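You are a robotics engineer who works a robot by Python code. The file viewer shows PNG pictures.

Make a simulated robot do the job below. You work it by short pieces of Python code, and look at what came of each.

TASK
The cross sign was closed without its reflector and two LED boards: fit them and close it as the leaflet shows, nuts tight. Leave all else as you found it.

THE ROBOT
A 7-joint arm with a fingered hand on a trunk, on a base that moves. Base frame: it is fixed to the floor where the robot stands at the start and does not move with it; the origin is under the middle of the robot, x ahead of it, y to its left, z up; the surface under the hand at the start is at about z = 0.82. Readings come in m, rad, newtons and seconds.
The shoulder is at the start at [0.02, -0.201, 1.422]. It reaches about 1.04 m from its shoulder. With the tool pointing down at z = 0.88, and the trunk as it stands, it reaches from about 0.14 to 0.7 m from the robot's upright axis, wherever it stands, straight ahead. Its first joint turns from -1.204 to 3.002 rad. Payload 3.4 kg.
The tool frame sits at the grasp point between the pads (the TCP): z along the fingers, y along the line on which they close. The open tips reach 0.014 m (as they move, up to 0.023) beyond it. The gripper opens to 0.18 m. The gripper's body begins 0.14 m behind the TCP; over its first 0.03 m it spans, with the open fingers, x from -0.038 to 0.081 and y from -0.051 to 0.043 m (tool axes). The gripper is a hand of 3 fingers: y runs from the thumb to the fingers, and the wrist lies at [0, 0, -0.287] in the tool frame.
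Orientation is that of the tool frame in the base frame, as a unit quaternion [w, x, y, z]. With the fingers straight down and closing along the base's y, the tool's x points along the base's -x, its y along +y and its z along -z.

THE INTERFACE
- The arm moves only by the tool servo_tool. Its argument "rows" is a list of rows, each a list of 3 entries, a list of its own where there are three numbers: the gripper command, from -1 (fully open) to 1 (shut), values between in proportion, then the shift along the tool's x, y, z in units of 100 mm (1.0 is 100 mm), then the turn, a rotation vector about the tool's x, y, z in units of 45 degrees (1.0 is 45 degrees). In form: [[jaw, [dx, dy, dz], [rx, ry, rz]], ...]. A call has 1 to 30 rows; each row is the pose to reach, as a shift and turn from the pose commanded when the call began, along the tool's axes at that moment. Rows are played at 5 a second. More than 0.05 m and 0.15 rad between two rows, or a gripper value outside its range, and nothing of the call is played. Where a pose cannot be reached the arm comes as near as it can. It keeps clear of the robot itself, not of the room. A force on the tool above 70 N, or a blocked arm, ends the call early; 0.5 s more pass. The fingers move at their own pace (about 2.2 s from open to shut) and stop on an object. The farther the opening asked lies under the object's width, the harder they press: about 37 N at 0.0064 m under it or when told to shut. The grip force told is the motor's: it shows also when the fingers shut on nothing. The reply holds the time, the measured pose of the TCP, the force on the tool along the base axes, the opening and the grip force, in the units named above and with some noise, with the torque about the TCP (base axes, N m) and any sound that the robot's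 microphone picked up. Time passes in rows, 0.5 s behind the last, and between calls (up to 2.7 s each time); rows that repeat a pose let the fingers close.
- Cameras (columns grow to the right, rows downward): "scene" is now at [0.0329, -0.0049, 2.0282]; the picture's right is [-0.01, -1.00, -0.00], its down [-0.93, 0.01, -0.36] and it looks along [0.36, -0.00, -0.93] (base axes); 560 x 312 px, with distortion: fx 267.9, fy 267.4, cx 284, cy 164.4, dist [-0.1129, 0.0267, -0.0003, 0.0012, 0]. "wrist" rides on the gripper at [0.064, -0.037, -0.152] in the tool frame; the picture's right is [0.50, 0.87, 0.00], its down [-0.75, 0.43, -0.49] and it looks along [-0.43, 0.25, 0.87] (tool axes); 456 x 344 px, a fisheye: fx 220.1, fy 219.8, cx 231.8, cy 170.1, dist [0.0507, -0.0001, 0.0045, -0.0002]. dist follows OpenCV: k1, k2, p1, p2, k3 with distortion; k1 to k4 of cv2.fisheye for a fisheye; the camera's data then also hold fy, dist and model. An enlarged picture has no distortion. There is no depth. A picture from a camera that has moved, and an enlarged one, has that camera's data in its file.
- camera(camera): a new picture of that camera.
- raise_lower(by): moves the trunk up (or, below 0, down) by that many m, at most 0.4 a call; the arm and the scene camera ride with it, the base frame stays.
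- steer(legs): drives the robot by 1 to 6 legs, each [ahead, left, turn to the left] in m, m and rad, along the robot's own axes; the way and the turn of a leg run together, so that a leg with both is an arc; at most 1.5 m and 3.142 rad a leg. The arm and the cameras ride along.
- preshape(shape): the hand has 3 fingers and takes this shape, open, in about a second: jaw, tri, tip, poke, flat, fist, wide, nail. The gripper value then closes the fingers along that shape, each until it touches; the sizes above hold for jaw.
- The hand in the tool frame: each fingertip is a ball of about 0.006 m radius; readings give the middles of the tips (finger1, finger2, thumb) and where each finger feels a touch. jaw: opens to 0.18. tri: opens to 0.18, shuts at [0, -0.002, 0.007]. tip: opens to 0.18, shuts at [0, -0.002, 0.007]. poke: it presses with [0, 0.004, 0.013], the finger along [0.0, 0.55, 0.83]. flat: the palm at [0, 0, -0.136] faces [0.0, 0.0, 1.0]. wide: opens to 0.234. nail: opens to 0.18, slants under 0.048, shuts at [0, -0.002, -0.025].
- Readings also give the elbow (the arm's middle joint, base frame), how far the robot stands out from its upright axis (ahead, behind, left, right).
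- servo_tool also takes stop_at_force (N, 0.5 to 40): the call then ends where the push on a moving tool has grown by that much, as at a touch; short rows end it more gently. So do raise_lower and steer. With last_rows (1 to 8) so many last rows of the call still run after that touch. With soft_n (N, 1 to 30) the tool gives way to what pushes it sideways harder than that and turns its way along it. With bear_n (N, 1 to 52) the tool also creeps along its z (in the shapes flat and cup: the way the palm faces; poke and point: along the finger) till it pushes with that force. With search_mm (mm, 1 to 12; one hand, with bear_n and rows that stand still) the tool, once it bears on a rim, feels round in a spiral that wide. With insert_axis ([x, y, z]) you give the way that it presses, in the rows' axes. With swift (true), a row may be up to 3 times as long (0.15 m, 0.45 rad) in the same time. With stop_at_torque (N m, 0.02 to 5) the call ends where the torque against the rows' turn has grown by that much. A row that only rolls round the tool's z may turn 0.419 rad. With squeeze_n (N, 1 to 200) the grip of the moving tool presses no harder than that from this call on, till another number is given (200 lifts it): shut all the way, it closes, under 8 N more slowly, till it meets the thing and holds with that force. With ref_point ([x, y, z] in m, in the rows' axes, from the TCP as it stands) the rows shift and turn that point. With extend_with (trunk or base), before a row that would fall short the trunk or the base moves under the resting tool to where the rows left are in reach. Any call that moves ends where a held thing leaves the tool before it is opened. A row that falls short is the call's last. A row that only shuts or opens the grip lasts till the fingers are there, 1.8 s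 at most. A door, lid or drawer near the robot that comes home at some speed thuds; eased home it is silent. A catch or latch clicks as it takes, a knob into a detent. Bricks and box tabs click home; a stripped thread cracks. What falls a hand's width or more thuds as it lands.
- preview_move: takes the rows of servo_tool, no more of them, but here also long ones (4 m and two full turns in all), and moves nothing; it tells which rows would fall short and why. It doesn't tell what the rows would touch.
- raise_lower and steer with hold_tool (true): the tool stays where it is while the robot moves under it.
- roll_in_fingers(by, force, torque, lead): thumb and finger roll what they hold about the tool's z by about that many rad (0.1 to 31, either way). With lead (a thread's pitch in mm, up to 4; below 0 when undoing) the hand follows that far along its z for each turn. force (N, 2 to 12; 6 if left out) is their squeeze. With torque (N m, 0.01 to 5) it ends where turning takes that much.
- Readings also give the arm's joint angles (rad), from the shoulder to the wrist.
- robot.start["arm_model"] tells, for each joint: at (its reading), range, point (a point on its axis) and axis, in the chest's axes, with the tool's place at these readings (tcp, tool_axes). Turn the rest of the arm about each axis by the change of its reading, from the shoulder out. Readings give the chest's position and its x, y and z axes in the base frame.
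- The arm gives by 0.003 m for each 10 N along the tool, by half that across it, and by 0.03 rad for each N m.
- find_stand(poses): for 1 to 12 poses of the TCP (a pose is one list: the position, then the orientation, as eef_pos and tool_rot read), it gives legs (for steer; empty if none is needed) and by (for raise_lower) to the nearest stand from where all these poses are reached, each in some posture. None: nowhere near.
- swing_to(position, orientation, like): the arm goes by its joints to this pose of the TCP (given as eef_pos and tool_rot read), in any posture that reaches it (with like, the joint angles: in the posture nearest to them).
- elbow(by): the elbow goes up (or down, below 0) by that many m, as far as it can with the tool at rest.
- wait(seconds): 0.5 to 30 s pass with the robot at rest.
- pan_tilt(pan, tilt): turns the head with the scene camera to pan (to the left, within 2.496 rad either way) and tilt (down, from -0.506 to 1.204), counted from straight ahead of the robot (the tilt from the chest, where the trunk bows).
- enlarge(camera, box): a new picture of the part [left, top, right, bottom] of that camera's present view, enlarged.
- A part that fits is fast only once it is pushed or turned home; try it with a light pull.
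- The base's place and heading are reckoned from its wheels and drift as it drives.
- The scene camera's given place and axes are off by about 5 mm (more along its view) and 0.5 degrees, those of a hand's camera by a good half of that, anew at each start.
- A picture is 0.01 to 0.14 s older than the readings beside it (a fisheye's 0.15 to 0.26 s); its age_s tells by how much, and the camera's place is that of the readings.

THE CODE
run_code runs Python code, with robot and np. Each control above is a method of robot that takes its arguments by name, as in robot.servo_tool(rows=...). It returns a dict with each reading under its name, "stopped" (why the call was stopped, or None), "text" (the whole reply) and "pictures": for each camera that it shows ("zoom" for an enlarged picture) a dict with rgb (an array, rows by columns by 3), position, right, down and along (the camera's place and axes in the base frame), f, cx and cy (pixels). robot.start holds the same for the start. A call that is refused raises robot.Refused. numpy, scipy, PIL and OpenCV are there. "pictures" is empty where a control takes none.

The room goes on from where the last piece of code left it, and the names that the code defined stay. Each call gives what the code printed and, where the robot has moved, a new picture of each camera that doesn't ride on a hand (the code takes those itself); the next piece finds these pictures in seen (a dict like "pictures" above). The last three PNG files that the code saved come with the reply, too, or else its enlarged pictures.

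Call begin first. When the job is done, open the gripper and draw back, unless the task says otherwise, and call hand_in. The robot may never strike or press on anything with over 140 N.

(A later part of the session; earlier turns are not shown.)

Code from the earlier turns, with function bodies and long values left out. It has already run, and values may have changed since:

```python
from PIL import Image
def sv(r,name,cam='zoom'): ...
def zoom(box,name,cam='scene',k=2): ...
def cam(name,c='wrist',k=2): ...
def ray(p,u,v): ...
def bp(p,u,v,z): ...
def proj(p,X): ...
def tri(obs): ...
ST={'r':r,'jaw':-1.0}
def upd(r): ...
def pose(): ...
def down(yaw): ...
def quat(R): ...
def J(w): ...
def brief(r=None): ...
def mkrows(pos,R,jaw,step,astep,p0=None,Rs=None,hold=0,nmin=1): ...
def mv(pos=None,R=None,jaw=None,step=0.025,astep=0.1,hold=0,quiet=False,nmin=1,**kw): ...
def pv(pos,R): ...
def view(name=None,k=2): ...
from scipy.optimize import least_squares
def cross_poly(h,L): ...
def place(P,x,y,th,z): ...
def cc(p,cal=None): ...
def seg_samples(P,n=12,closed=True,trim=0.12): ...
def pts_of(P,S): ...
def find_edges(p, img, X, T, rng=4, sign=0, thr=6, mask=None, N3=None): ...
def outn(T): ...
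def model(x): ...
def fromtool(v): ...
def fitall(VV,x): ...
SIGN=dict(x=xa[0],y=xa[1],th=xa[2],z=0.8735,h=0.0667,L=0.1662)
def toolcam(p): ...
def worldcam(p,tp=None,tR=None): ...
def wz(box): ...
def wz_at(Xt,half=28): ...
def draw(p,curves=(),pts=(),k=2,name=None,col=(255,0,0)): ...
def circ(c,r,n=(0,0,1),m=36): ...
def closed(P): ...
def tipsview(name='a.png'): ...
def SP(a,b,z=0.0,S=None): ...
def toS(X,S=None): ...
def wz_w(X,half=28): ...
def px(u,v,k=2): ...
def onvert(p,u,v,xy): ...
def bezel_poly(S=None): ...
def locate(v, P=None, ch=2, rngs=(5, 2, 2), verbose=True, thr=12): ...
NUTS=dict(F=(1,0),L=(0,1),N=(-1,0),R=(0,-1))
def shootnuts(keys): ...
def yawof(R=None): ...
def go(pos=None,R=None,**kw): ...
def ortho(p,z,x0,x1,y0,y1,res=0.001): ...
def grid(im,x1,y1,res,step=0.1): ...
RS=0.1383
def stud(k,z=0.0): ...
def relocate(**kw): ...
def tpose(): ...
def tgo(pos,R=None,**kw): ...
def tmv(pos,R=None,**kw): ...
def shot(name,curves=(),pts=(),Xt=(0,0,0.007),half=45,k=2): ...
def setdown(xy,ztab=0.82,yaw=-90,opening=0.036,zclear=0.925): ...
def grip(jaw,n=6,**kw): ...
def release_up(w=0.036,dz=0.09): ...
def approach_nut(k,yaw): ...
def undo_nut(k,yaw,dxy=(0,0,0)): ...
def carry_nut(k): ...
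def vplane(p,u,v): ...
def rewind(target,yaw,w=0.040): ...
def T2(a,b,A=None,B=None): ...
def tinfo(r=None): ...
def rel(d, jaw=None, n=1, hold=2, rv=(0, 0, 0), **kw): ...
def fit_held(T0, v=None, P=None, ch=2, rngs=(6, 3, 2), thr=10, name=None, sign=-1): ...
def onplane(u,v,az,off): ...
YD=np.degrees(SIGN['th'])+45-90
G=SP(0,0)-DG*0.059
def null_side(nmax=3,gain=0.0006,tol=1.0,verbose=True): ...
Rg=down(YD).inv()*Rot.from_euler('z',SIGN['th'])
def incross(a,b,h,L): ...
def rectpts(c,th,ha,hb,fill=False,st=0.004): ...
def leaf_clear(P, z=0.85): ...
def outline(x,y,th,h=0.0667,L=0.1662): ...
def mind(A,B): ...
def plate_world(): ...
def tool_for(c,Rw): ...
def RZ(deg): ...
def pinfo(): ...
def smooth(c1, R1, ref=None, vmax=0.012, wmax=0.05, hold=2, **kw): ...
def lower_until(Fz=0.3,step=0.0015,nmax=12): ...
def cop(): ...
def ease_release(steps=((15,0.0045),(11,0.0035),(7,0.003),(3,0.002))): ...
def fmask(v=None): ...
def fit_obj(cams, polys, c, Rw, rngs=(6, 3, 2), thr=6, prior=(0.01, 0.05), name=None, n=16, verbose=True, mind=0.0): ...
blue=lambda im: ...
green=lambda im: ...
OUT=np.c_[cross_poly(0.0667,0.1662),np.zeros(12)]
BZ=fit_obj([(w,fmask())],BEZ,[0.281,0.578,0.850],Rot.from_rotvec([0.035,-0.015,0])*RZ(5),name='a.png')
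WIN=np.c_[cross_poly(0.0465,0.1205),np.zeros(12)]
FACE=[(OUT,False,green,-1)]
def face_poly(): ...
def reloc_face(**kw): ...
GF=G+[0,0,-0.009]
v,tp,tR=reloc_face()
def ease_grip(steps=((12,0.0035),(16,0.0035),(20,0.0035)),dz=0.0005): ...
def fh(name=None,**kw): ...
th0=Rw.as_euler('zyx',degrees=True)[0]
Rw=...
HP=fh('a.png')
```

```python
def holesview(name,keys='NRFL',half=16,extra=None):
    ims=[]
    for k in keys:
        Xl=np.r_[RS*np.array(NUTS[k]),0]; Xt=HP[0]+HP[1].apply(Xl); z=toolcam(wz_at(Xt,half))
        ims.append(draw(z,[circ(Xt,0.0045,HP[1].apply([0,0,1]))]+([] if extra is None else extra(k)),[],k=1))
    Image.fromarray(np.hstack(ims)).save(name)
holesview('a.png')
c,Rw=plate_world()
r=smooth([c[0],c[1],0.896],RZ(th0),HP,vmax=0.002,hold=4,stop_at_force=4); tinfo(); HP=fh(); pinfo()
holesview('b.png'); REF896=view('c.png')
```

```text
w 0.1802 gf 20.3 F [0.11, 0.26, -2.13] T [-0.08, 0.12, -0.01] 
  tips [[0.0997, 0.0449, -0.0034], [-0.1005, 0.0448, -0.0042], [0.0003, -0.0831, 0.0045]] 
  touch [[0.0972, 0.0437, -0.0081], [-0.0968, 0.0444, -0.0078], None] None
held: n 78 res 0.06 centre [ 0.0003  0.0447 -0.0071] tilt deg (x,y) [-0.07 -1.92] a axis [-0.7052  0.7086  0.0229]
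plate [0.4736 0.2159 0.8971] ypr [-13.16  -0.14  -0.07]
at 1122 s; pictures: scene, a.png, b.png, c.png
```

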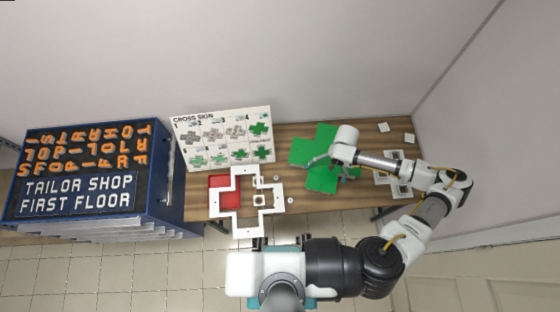

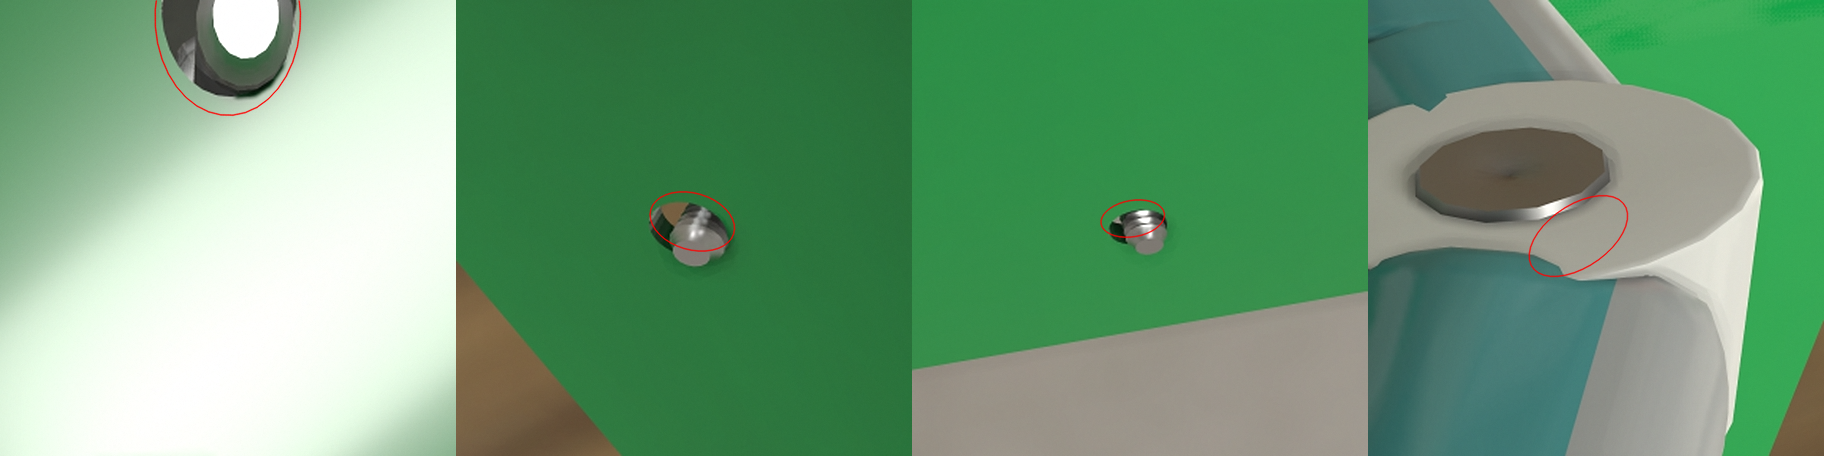

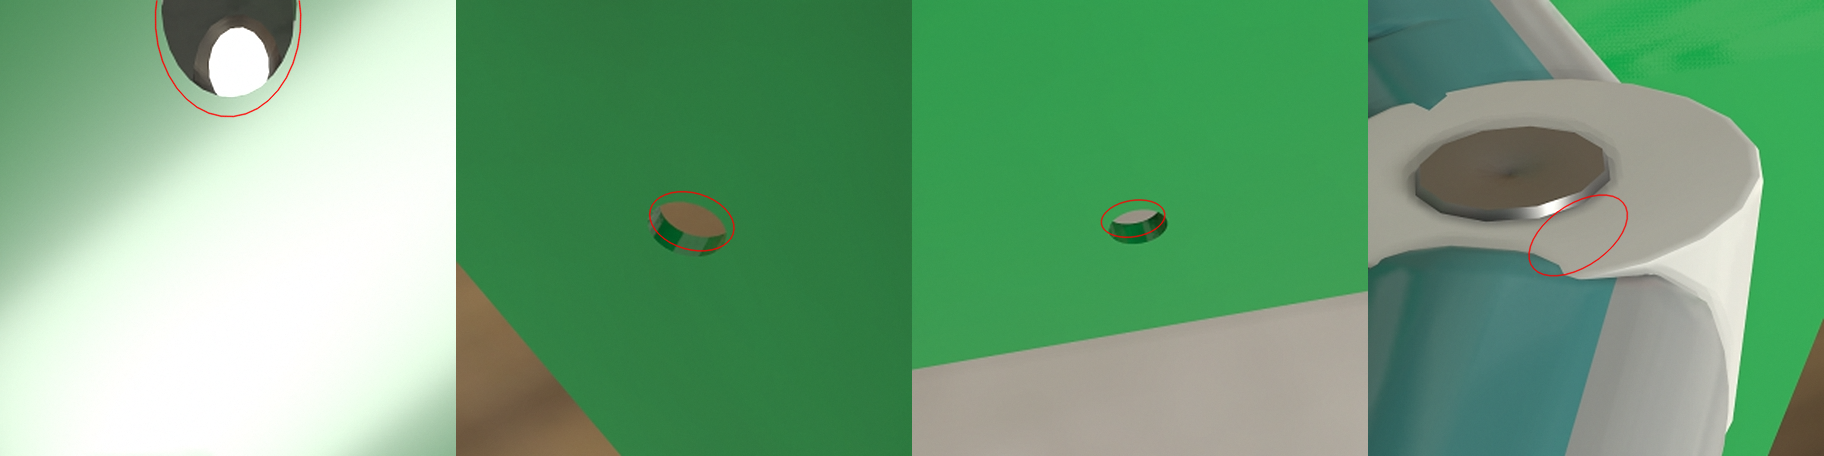

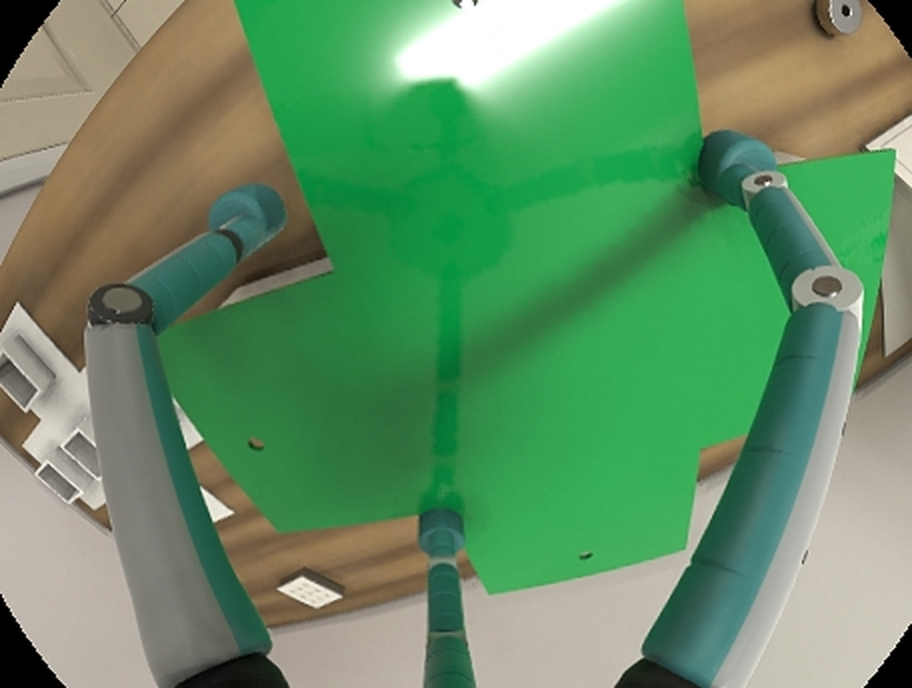

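```python
c,Rw=plate_world()
r=smooth([c[0],c[1],0.925],RZ(th0),HP,vmax=0.006)
r=smooth([0.36,0.30,0.925],RZ(-40),HP); tinfo()
r=smooth([0.29,0.40,0.925],RZ(-85),HP)
RF=BZ[1]*RZ(-90); nB=BZ[1].apply([0,0,1])
r=smooth(BZ[0]+nB*0.04,RF,HP); HP=fh('a.png'); pinfo(); brief()
zoom([280,115,370,205],'b.png');
```

```text
w 0.1802 gf 20.1 F [0.04, -0.33, -2.57] T [0.0, 0.11, -0.02] 
  tips [[0.0997, 0.0449, -0.0034], [-0.1005, 0.0448, -0.0042], [0.0003, -0.0831, 0.0045]] 
  touch [[0.0976, 0.044, -0.007], [-0.0969, 0.0453, -0.0083], None] None
held: n 76 res 0.04 centre [ 0.0011  0.0441 -0.0068] tilt deg (x,y) [-0.25 -2.28] a axis [-0.705   0.7088  0.0252]
plate [0.2811 0.5801 0.8877] ypr [-84.94  -1.21   2.47]
t 1142.0 pos [0.2471 0.6079 0.8797] ypr [-130.2   -3.1    1.2] F [-0.7, 0.3, -2.6] T [0.07, 0.06, 0.01] w 0.1802 gf 20.5 stop None
   q [0.726, 0.037, -1.67, 1.922, 0.672, -1.737, 2.543] elbow [0.2441, 0.2388, 1.1286] out [0.384, 0.27, 0.281, 0.267]
   > mean force: [-0.06, 0.02, -2.58]
   > touch: [[0.0974, 0.0446, -0.0069], [-0.0967, 0.045, -0.0076], -]
   > joints allow a turn about the tool's z of: [1.047, -6.109]
at 1144 s; pictures: scene, a.png, b.png
```

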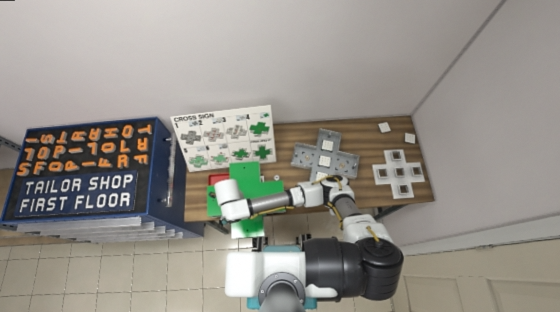

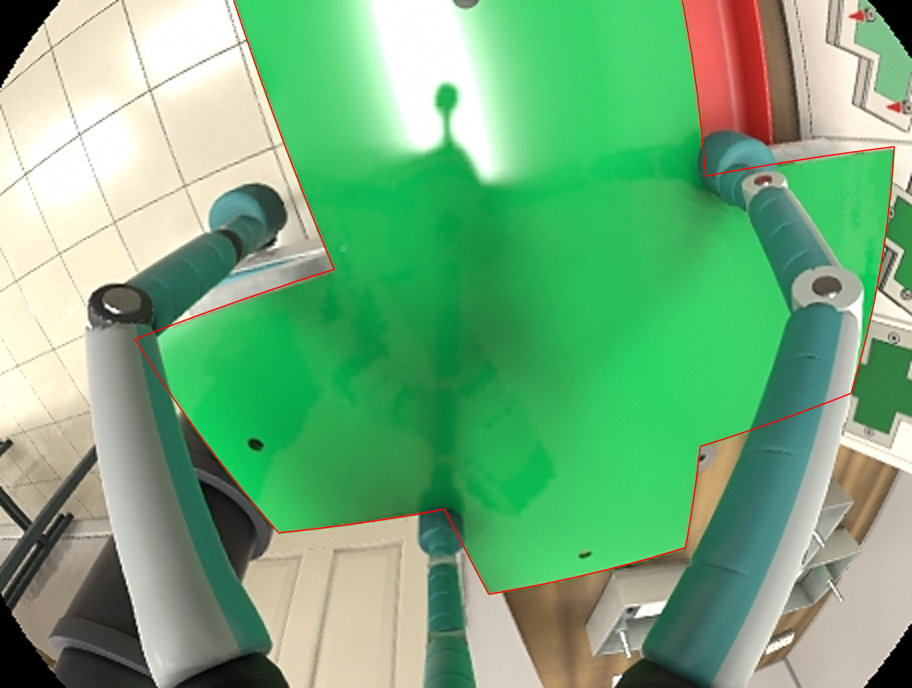

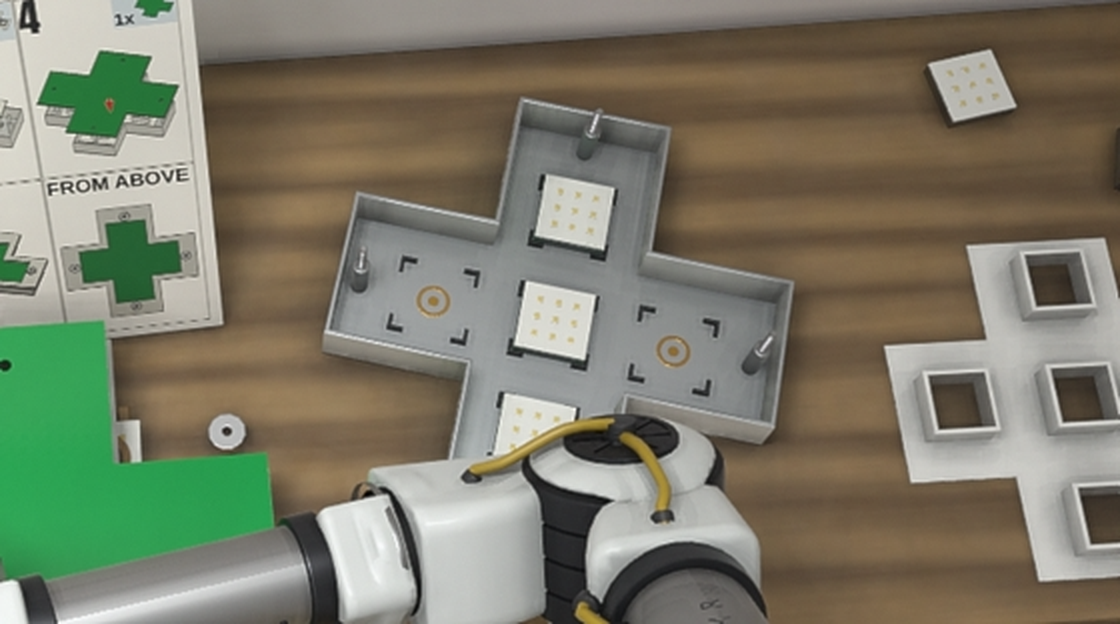

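```python
HP=(np.array([0.0004,0.0446,-0.007]),HP[1])
r=smooth(BZ[0]+nB*0.014,RF,HP,vmax=0.005,stop_at_force=3); pinfo()
r=smooth(BZ[0]+nB*0.010,RF,HP,vmax=0.002,stop_at_force=3,hold=3); pinfo(); tinfo()
ims=[]
for Xl in([-0.139,0,0],[-0.0667,-0.08,0],[-0.0667,0.1,0]):
    z=toolcam(wz_at(HP[0]+HP[1].apply(Xl),18)); ims.append(z['rgb'])
Image.fromarray(np.hstack(ims)).save('a.png')
zoom([200,150,295,245],'b.png');
```

```text
plate [0.2785 0.5791 0.863 ] ypr [-85.04  -1.67   2.31]
plate [0.2827 0.5797 0.8579] ypr [-85.04  -1.67   2.31]
w 0.1802 gf 20.5 F [0.17, 0.06, -2.31] T [0.09, 0.09, -0.02] 
  tips [[0.0997, 0.0449, -0.0034], [-0.1005, 0.0448, -0.0042], [0.0003, -0.0831, 0.0045]] 
  touch [[0.0966, 0.044, -0.0068], [-0.097, 0.0445, -0.0064], None] None
at 1154 s; pictures: scene, a.png, b.png
```

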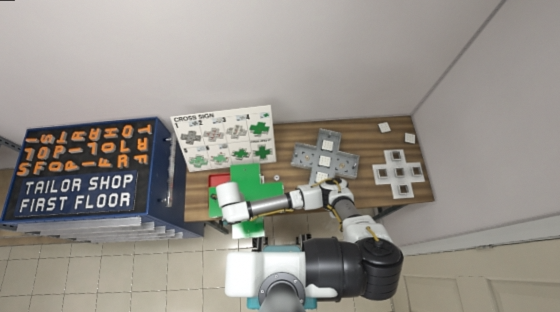

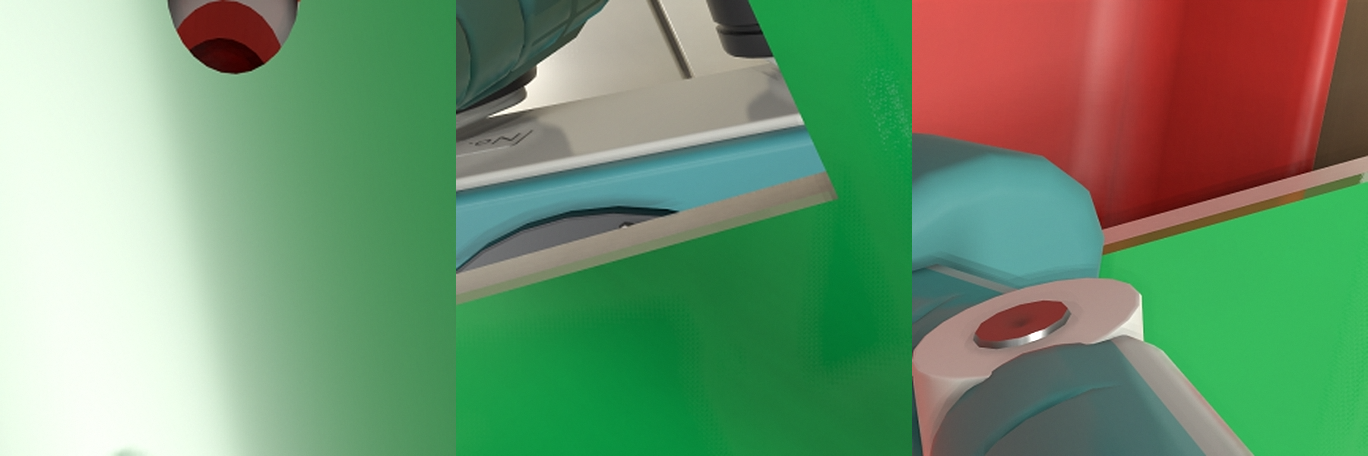

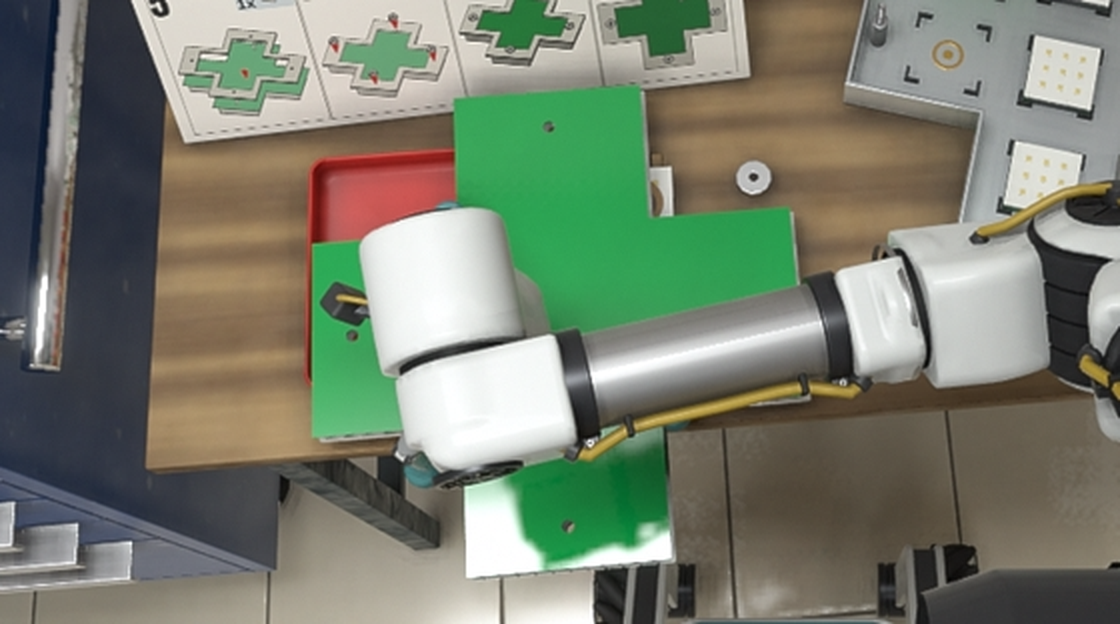

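```python
lower_until(Fz=0.8); HP=fh('a.png',rngs=(3,2)); pinfo(); tinfo()
```

```text
z 0.8471 F [-0.12, -0.15, -2.09] T [0.01, 0.09, 0.03] 
  z 0.8472 F [-0.12, -0.14, -1.13] T [-0.09, 0.13, -0.02] 
  z 0.8455 F [-0.23, -0.41, 0.56] T [-0.17, 0.1, 0.01] 
  z 0.8454 F [0.01, -0.85, 2.38] T [-0.33, 0.1, 0.0] 
held: n 77 res 0.05 centre [ 0.0009  0.0443 -0.0069] tilt deg (x,y) [-0.19 -2.65] a axis [-0.7043  0.7092  0.0305]
plate [0.2832 0.5813 0.8542] ypr [-84.85  -1.3    1.77]
w 0.1802 gf 20.4 F [0.01, -0.85, 2.38] T [-0.33, 0.1, 0.0] 
  tips [[0.0997, 0.0449, -0.0034], [-0.1005, 0.0448, -0.0042], [0.0003, -0.0831, 0.0045]] 
  touch [[0.0969, 0.0436, -0.0066], [-0.0965, 0.0451, -0.0079], None] None
at 1162 s; pictures: scene, a.png
```

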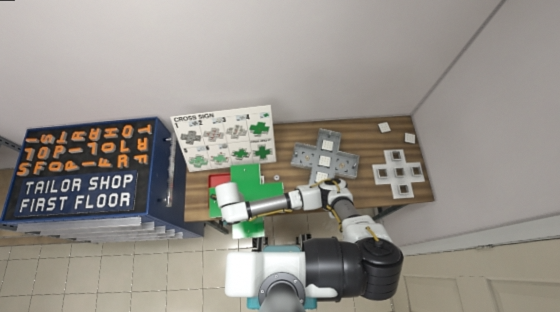

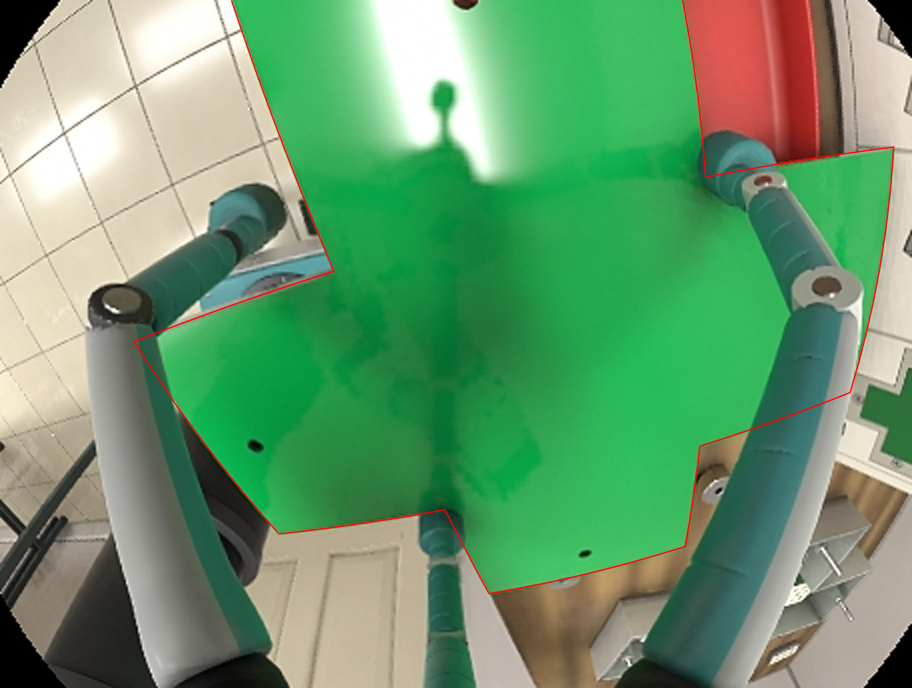

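```python
ease_release()
p,R=pose(); mv(p+[0,0,0.02],R,step=0.004,stop_at_force=3,quiet=True); go([0.245,0.61,0.90],down(-130),quiet=True)
robot.wait(seconds=0.5); v=view(); w=worldcam(v)
FZ=fit_obj([(w,fmask())],FACE,BZ[0]+nB*0.003,BZ[1],name='a.png')
zoom([200,150,295,245],'b.png');
```

```text
w 0.185 gf 15.3 F [0.86, -1.13, 2.99] T [-0.17, 0.06, 0.03] 
  tips [[0.0993, 0.0461, -0.0044], [-0.1007, 0.0493, -0.0054], [-0.0003, -0.0912, 0.004]] 
  touch [[0.0968, 0.0462, -0.0078], [-0.0977, 0.0491, -0.0072], None] None
w 0.1879 gf 10.8 F [1.3, -0.63, 2.1] T [-0.22, 0.13, 0.03] 
  tips [[0.1, 0.0496, -0.0047], [-0.101, 0.0531, -0.006], [0.0002, -0.0981, 0.002]] 
  touch [[0.096, 0.0496, -0.0082], [-0.098, 0.0525, -0.0079], None] None
w 0.2181 gf 7.1 F [0.89, -0.72, 1.05] T [-0.19, 0.15, 0.06] 
  tips [[0.0999, 0.0525, -0.0052], [-0.1022, 0.0547, -0.0062], [0.0005, -0.1048, -0.0001]] 
  touch [[0.0967, 0.0535, -0.0076], [-0.0994, 0.0549, -0.0095], None] None
w 0.2193 gf 3.2 F [0.23, -0.99, -0.39] T [-0.03, 0.12, 0.0] 
  tips [[0.1003, 0.0554, -0.0059], [-0.1023, 0.0585, -0.0073], [-0.0003, -0.1094, -0.003]] 
  touch [[0.0971, 0.0562, -0.0078], [-0.099, 0.0572, -0.0086], None] None
w 0.2335 gf 0.2 F [-0.22, -0.26, 0.25] T [-0.01, -0.01, -0.03] 
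  tips [[0.1078, 0.0618, -0.0105], [-0.1081, 0.0614, -0.0101], [-0.0002, -0.1234, -0.008]] 
  touch [None, [-0.1045, 0.0657, -0.008], None] None
fit n 118 inl 117 med 0.07 c [0.2818 0.5793 0.8514] ypr [ 5.23 -1.95  2.64]
at 1178 s; pictures: scene, a.png, b.png
```

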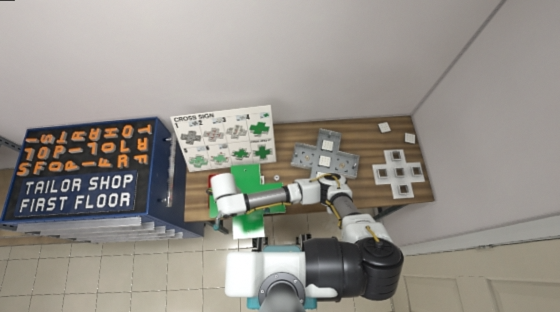

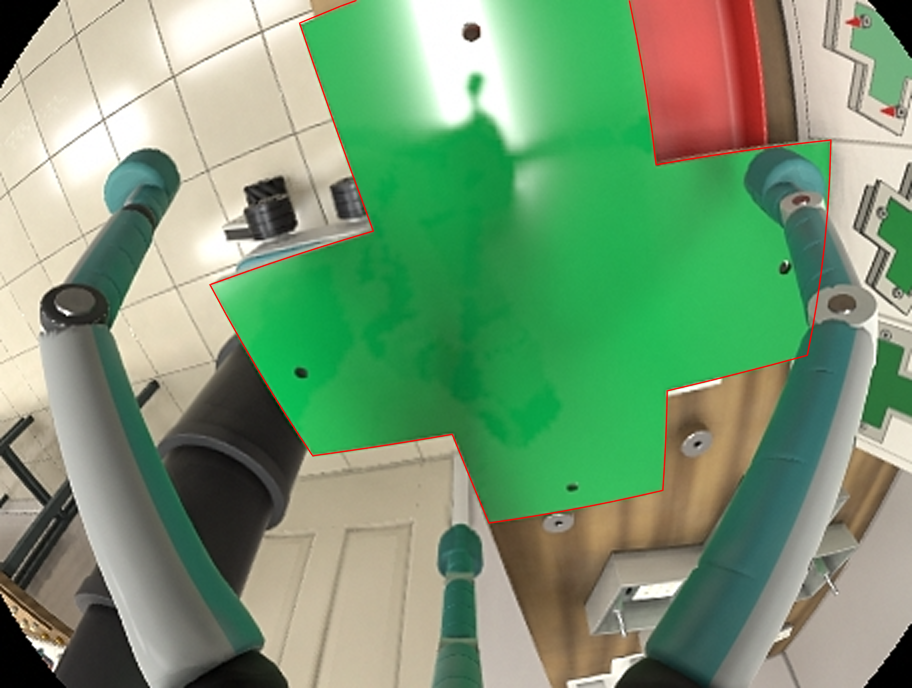

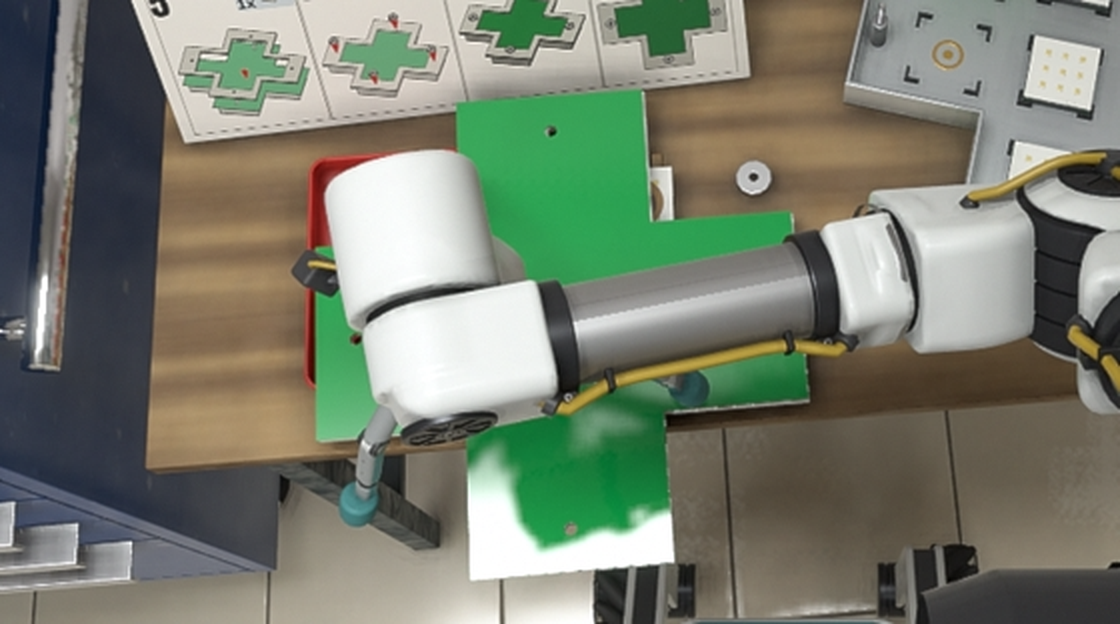

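```python
go([0.27,0.55,0.94],down(-120),quiet=True,it=0)
go([0.40,0.30,0.95],down(-60),quiet=True,it=0)
r=upd(robot.preshape(shape='jaw')); ST['jaw']=-1.0
HV=[]
def hview(name=None):
    upd(robot.wait(seconds=0.5)); v=view(name); return (worldcam(v),fmask())
go([0.48,0.215,0.95],down(-43),quiet=True); HV.append(hview('a.png'))
zL=wz_w(SP(0,0.08,-0.05),32); draw(zL,name='b.png')
go([0.48,0.215,0.95],down(47),quiet=True); HV.append(hview())
zR=wz_w(SP(0,0,-0.05),40); draw(zR,name='c.png')
go([0.48,0.215,0.95],down(-133),quiet=True); HV.append(hview())
```

```text
at 1202 s; pictures: scene, a.png, b.png, c.png
```

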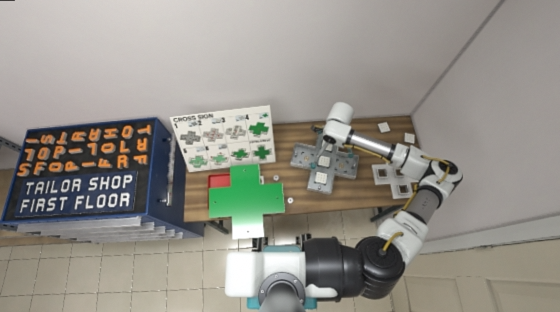

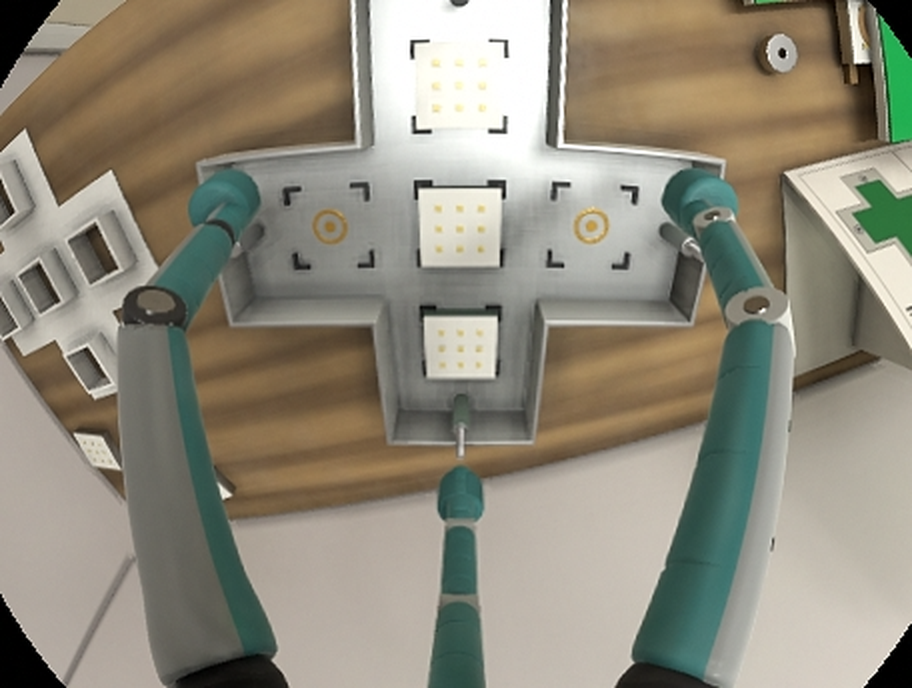

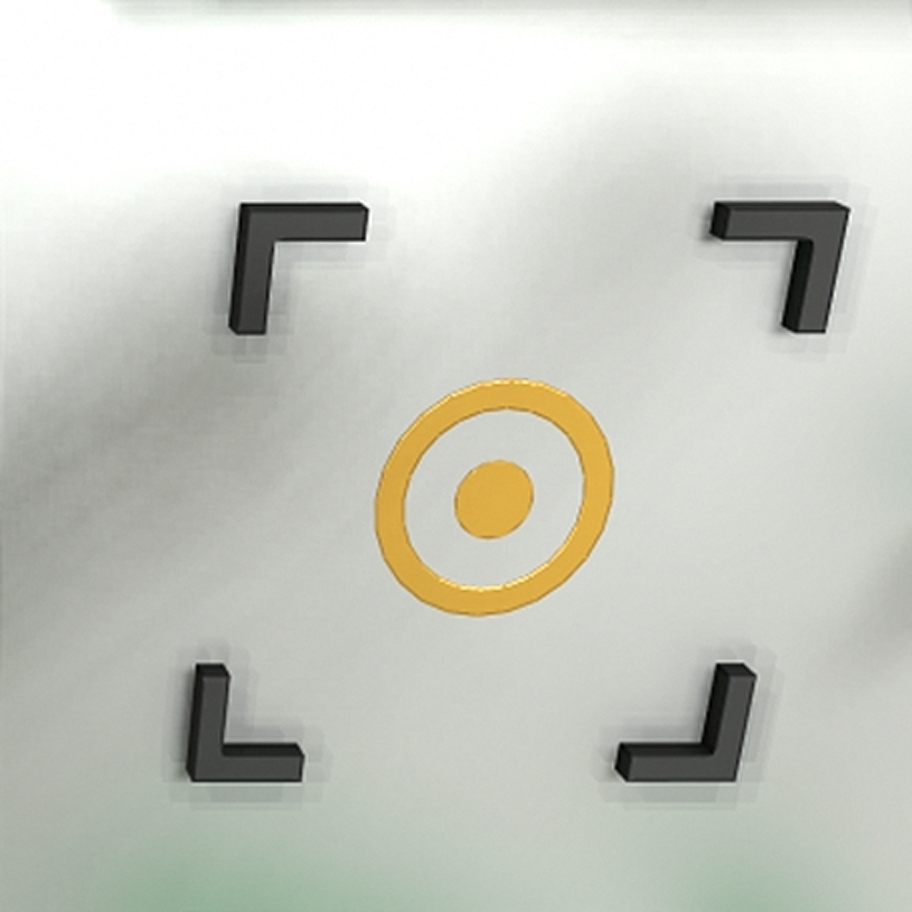

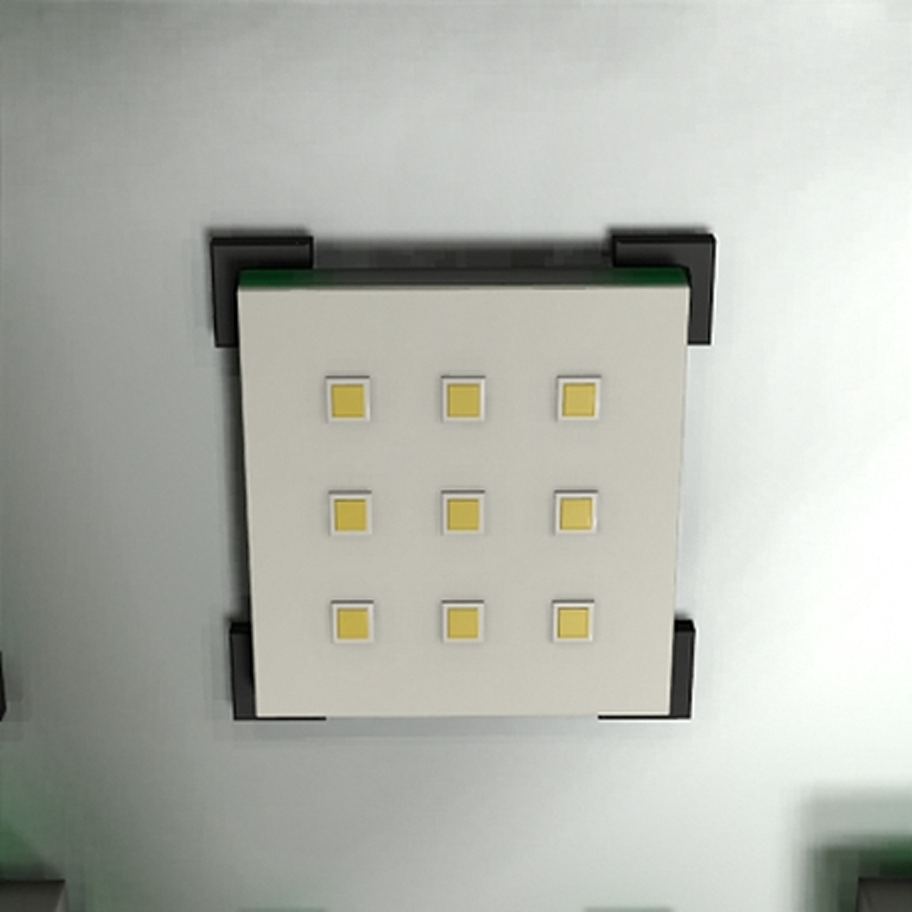

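```python
def hmodel(x): return place(cross_poly(x[4],x[5]),*x[:4])
x=np.r_[SIGN['x'],SIGN['y'],SIGN['th'],0.8615,0.054,0.154,np.zeros(18)]
for rng in(6,3,2):
    D=[]
    for i,(w,m) in enumerate(HV):
        p=cc(w,x[6+6*i:12+6*i]); X,T=pts_of(hmodel(x),seg_samples(np.zeros(12),16)); N=outn(T)
        e,n,ok=find_edges(p,blue(w['rgb'].astype(float)),X,T,rng,-1,8,m,N); ok&=((X-p['position'])*N).sum(1)>0.003
        D.append((w,e,n,ok))
    def res(x):
        X,T=pts_of(hmodel(x),seg_samples(np.zeros(12),16)); o=[((proj(cc(w,x[6+6*i:12+6*i]),X[ok])-e[ok])*n[ok]).sum(1) for i,(w,e,n,ok) in enumerate(D)]
        return np.concatenate(o+[(x[6:].reshape(3,6)/np.r_[[0.001]*3,[0.002]*3]*0.3).ravel(),[(x[3]-0.8615)/0.001*0.5]])
    x=least_squares(res,x,loss='cauchy',f_scale=0.3,x_scale=1e-3).x
print(x[:6],np.degrees(x[2]),np.median(np.abs(res(x)))); print(x[6:].reshape(3,6))
HC=[cc(w,x[6+6*i:12+6*i]) for i,(w,m) in enumerate(HV)]
HS=dict(x=x[0],y=x[1],th=x[2],z=x[3],h=x[4],L=x[5])
def recam(z,w): 
    q=dict(z); 
    for k in('position','right','down','along'): q[k]=w[k]
    return q
zL2=recam(zL,HC[0]); zR2=recam(zR,HC[1])
for zf in(0.8235,0.8245,0.8255): print('ring',zf,toS(bp(zL2,*px(494,498),zf),HS))
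for zf in(0.827,0.828,0.829): print('bracket inner top',zf,[toS(bp(zL2,*px(u,v),zf),HS)[:2] for u,v in((275,240),(816,240),(222,757),(719,757))])
for zf in(0.834,0.836,0.838): print('board top',zf,[toS(bp(zR2,*px(u,v),zf),HS)[:2] for u,v in((238,289),(690,286),(256,716),(671,714))])
draw(HC[2],[closed(hmodel(x))],name='a.png'); draw(HC[1],[closed(hmodel(x))],name='b.png');
```

```text
[ 0.4743  0.2164 -0.2282  0.8614  0.0544  0.1533] -13.076537951706268 0.08121065416186887
[[-0.0013  0.0008  0.      0.0037  0.0045 -0.    ]
 [-0.      0.0019  0.      0.0027  0.0003  0.0027]
 [-0.0013 -0.0002  0.0001  0.0004  0.0006  0.0003]]
ring 0.8235 [ 0.0015  0.0865 -0.0379]
ring 0.8245 [ 0.0013  0.0862 -0.0369]
ring 0.8255 [ 0.001   0.0859 -0.0359]
bracket inner top 0.827 [array([-0.0238,  0.061 ]), array([-0.0238,  0.1125]), array([0.0276, 0.061 ]), array([0.0276, 0.1129])]
bracket inner top 0.828 [array([-0.024 ,  0.0608]), array([-0.024 ,  0.1121]), array([0.0272, 0.0608]), array([0.0272, 0.1125])]
bracket inner top 0.829 [array([-0.0242,  0.0606]), array([-0.0241,  0.1117]), array([0.0269, 0.0606]), array([0.0269, 0.1121])]
board top 0.834 [array([ 0.0245, -0.0239]), array([-0.0256, -0.0239]), array([0.0246, 0.0262]), array([-0.0258,  0.0262])]
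board top 0.836 [array([ 0.0243, -0.0243]), array([-0.0254, -0.0243]), array([0.0244, 0.0255]), array([-0.0256,  0.0254])]
board top 0.838 [array([ 0.0241, -0.0246]), array([-0.0252, -0.0247]), array([0.0242, 0.0247]), array([-0.0254,  0.0246])]
at 1202 s; pictures: a.png, b.png
```

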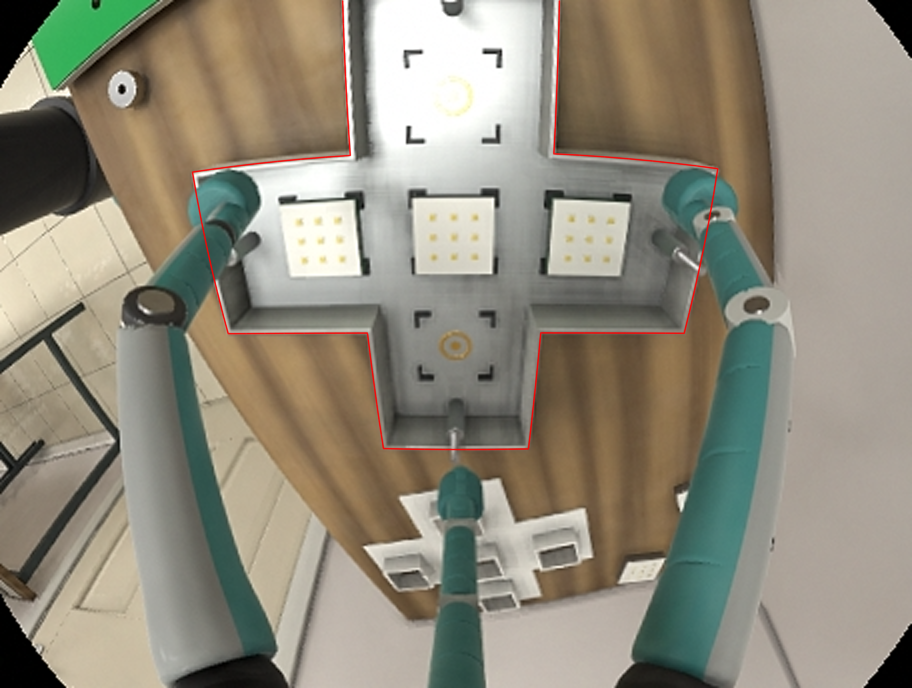

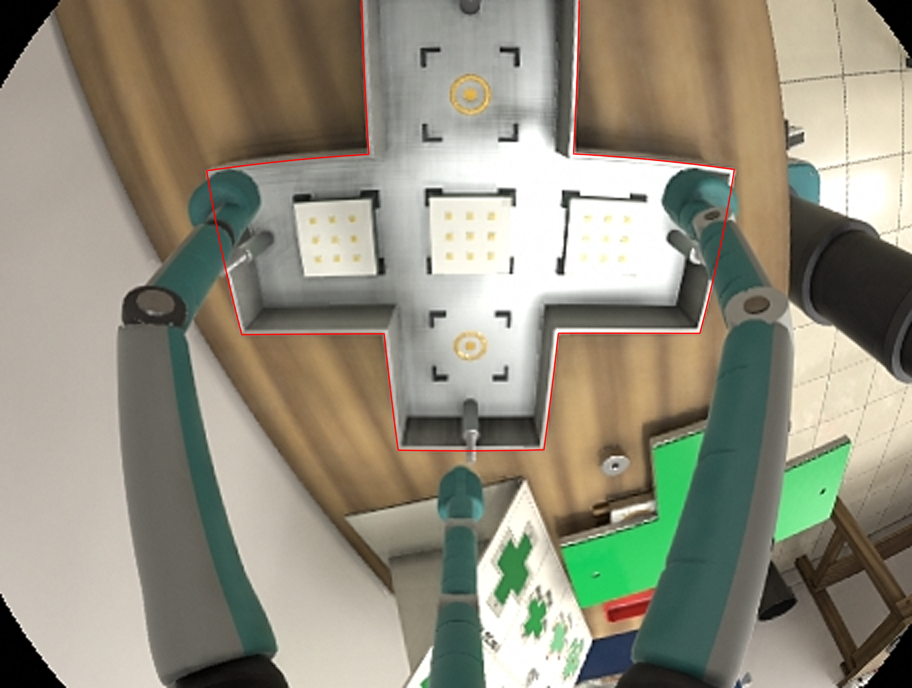

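```python
def HPt(a,b,z=0.0): return SP(a,b,z,HS)
def house_poly(): return place(cross_poly(HS['h'],HS['L']),HS['x'],HS['y'],HS['th'],HS['z'])
def reloc_h(**kw): return relocate(P=house_poly(),ch=2,thr=8,**kw)
THD=np.degrees(HS['th']); ZF=-0.037
r=upd(robot.preshape(shape='tip')); grip(J(0.058),8,squeeze_n=10); tinfo()
YL=THD   # tool y along +b: thumb toward the middle
go(HPt(0,0.0795,0.05),down(YL),quiet=True); v,tp,tR=reloc_h()
tgo(HPt(0,0.0795,0.01),down(YL),quiet=True); v,tp,tR=reloc_h(); print(toS(tp,HS))
r=tmv(HPt(0,0.0795,ZF+0.015),down(YL),step=0.0015,stop_at_force=2.5); tinfo()
v,tp,tR=reloc_h(); print(toS(tp,HS)); draw(worldcam(v,tp,tR),[closed(house_poly())],name='a.png');
```

```text
w 0.0575 gf 0.0 F [-0.07, -0.04, 0.05] T [0.01, 0.02, 0.02] 
  tips [[0.0308, 0.018, 0.0075], [-0.03, 0.0172, 0.0077], [0.0002, -0.0346, 0.0075]] 
  touch None None
locate n 85 med res 0.11 true-read [ 0.9623  0.5478 -0.1123] rot [-0.13  0.03 -0.07]
locate n 88 med res 0.11 true-read [0.9726 0.5906 0.5245] rot [ 0.03  0.06 -0.1 ]
[-0.0001  0.0767  0.0104]
t 1220.8 pos [0.4929 0.2944 0.8475] ypr [-13.    0.1   0.1] F [1.3, -0.4, 0.0] T [0.02, 0.05, -0.06] w 0.0573 gf 0.0 stop stopped in row 19: the force on the tool changed by as much as was asked; the commanded pose now lies on the row's line, as far along as the tool got
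   q [1.141, 0.623, -1.758, 1.733, 1.129, -1.216, -0.124] elbow [0.284, 0.0209, 1.2731] out [0.599, 0.27, 0.262, 0.48]
   > touch: [[0.0516, 0.0273, -0.0132], -, -]
   > joints allow a turn about the tool's z of: [4.363, -2.967]
   > stopped in row 19: the force on the tool changed by as much as was asked; the commanded pose now lies on the row's line, as far along as the tool got
w 0.0573 gf 0.0 F [1.3, -0.4, 0.0] T [0.02, 0.05, -0.06] 
  tips [[0.0291, 0.0179, 0.0066], [-0.0308, 0.0167, 0.007], [0.0002, -0.0346, 0.0075]] 
  touch [[0.0516, 0.0273, -0.0132], None, None] stopped in row 19: the force on the tool changed by as much as was asked; the commanded pose now lies on the row's line, as far along as the tool got
locate n 71 med res 0.13 true-read [-0.6893 -0.6406  0.6957] rot [ 0.1   0.01 -0.09]
[ 0.0003  0.0793 -0.0133]
at 1221 s; pictures: scene, a.png
```

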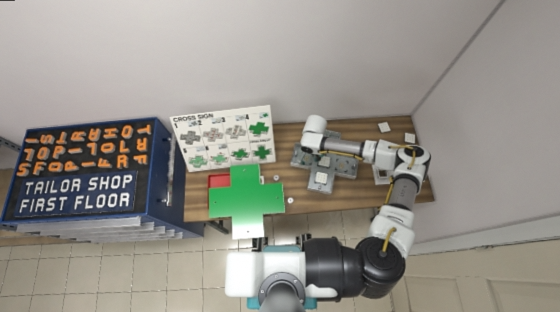

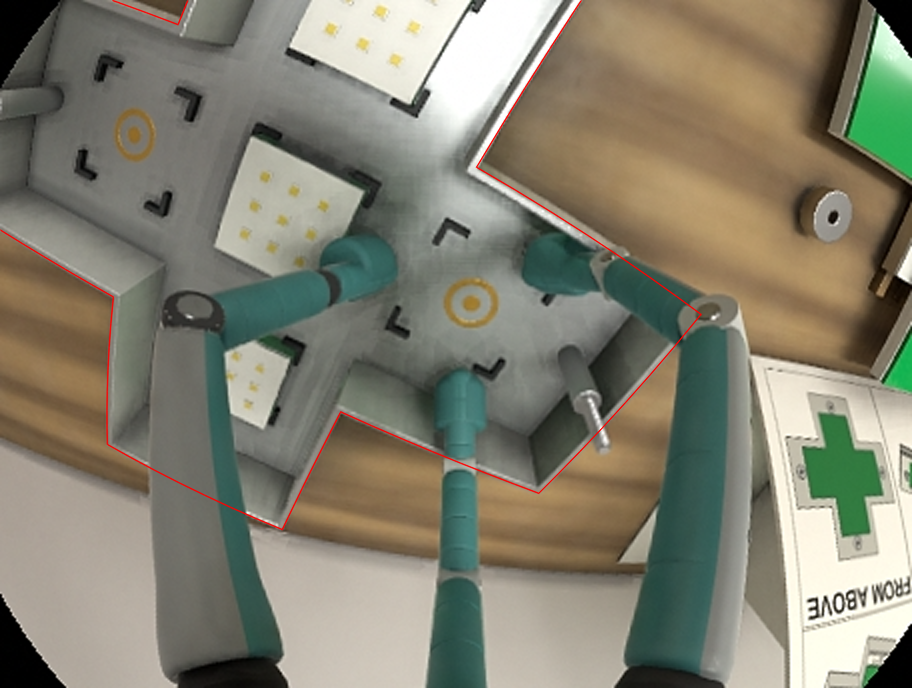

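```python
p,R=pose(); mv(p+[0,0,0.07],R,step=0.008,quiet=True)
ims=[]
for sh,wmax in(('jaw',0.18),('tri',0.18),('nail',0.18),('wide',0.234)):
    r=upd(robot.preshape(shape=sh)); grip(1-2*0.058/wmax,12); print(sh,ST['r']['width'],ST['r']['fingertips']); ims.append(view()['rgb'])
for sh in('poke','fist'):
    r=upd(robot.preshape(shape=sh)); print(sh,ST['r']['width'],ST['r']['fingertips']); ims.append(view()['rgb'])
r=upd(robot.preshape(shape='tip')); grip(J(0.058),10)
Image.fromarray(np.vstack([np.hstack(ims[:3]),np.hstack(ims[3:])])).save('a.png')
```

```text
jaw 0.0571 [[0.0303, 0.0178, 0.007], [-0.0314, 0.017, 0.0067], [0.0002, -0.0349, 0.0083]]
tri 0.0571 [[0.0314, 0.0161, 0.0081], [-0.0309, 0.0174, 0.0064], [0.0006, -0.0353, 0.0069]]
nail 0.0578 [[0.0313, 0.0187, -0.0108], [-0.0303, 0.0168, -0.0114], [-0.001, -0.0351, -0.0116]]
wide 0.0577 [[0.0292, 0.0178, 0.0071], [-0.0301, 0.0169, 0.0077], [0.0003, -0.035, 0.0069]]
poke 0.0 [[0.0128, 0.0069, -0.0451], [-0.0134, 0.0071, -0.0454], [0.0004, 0.0064, 0.0076]]
fist 0.0 [[-0.0421, -0.0343, -0.1045], [0.0341, -0.0199, -0.1391], [0.0, 0.0726, -0.0208]]
at 1253 s; pictures: scene, a.png
```

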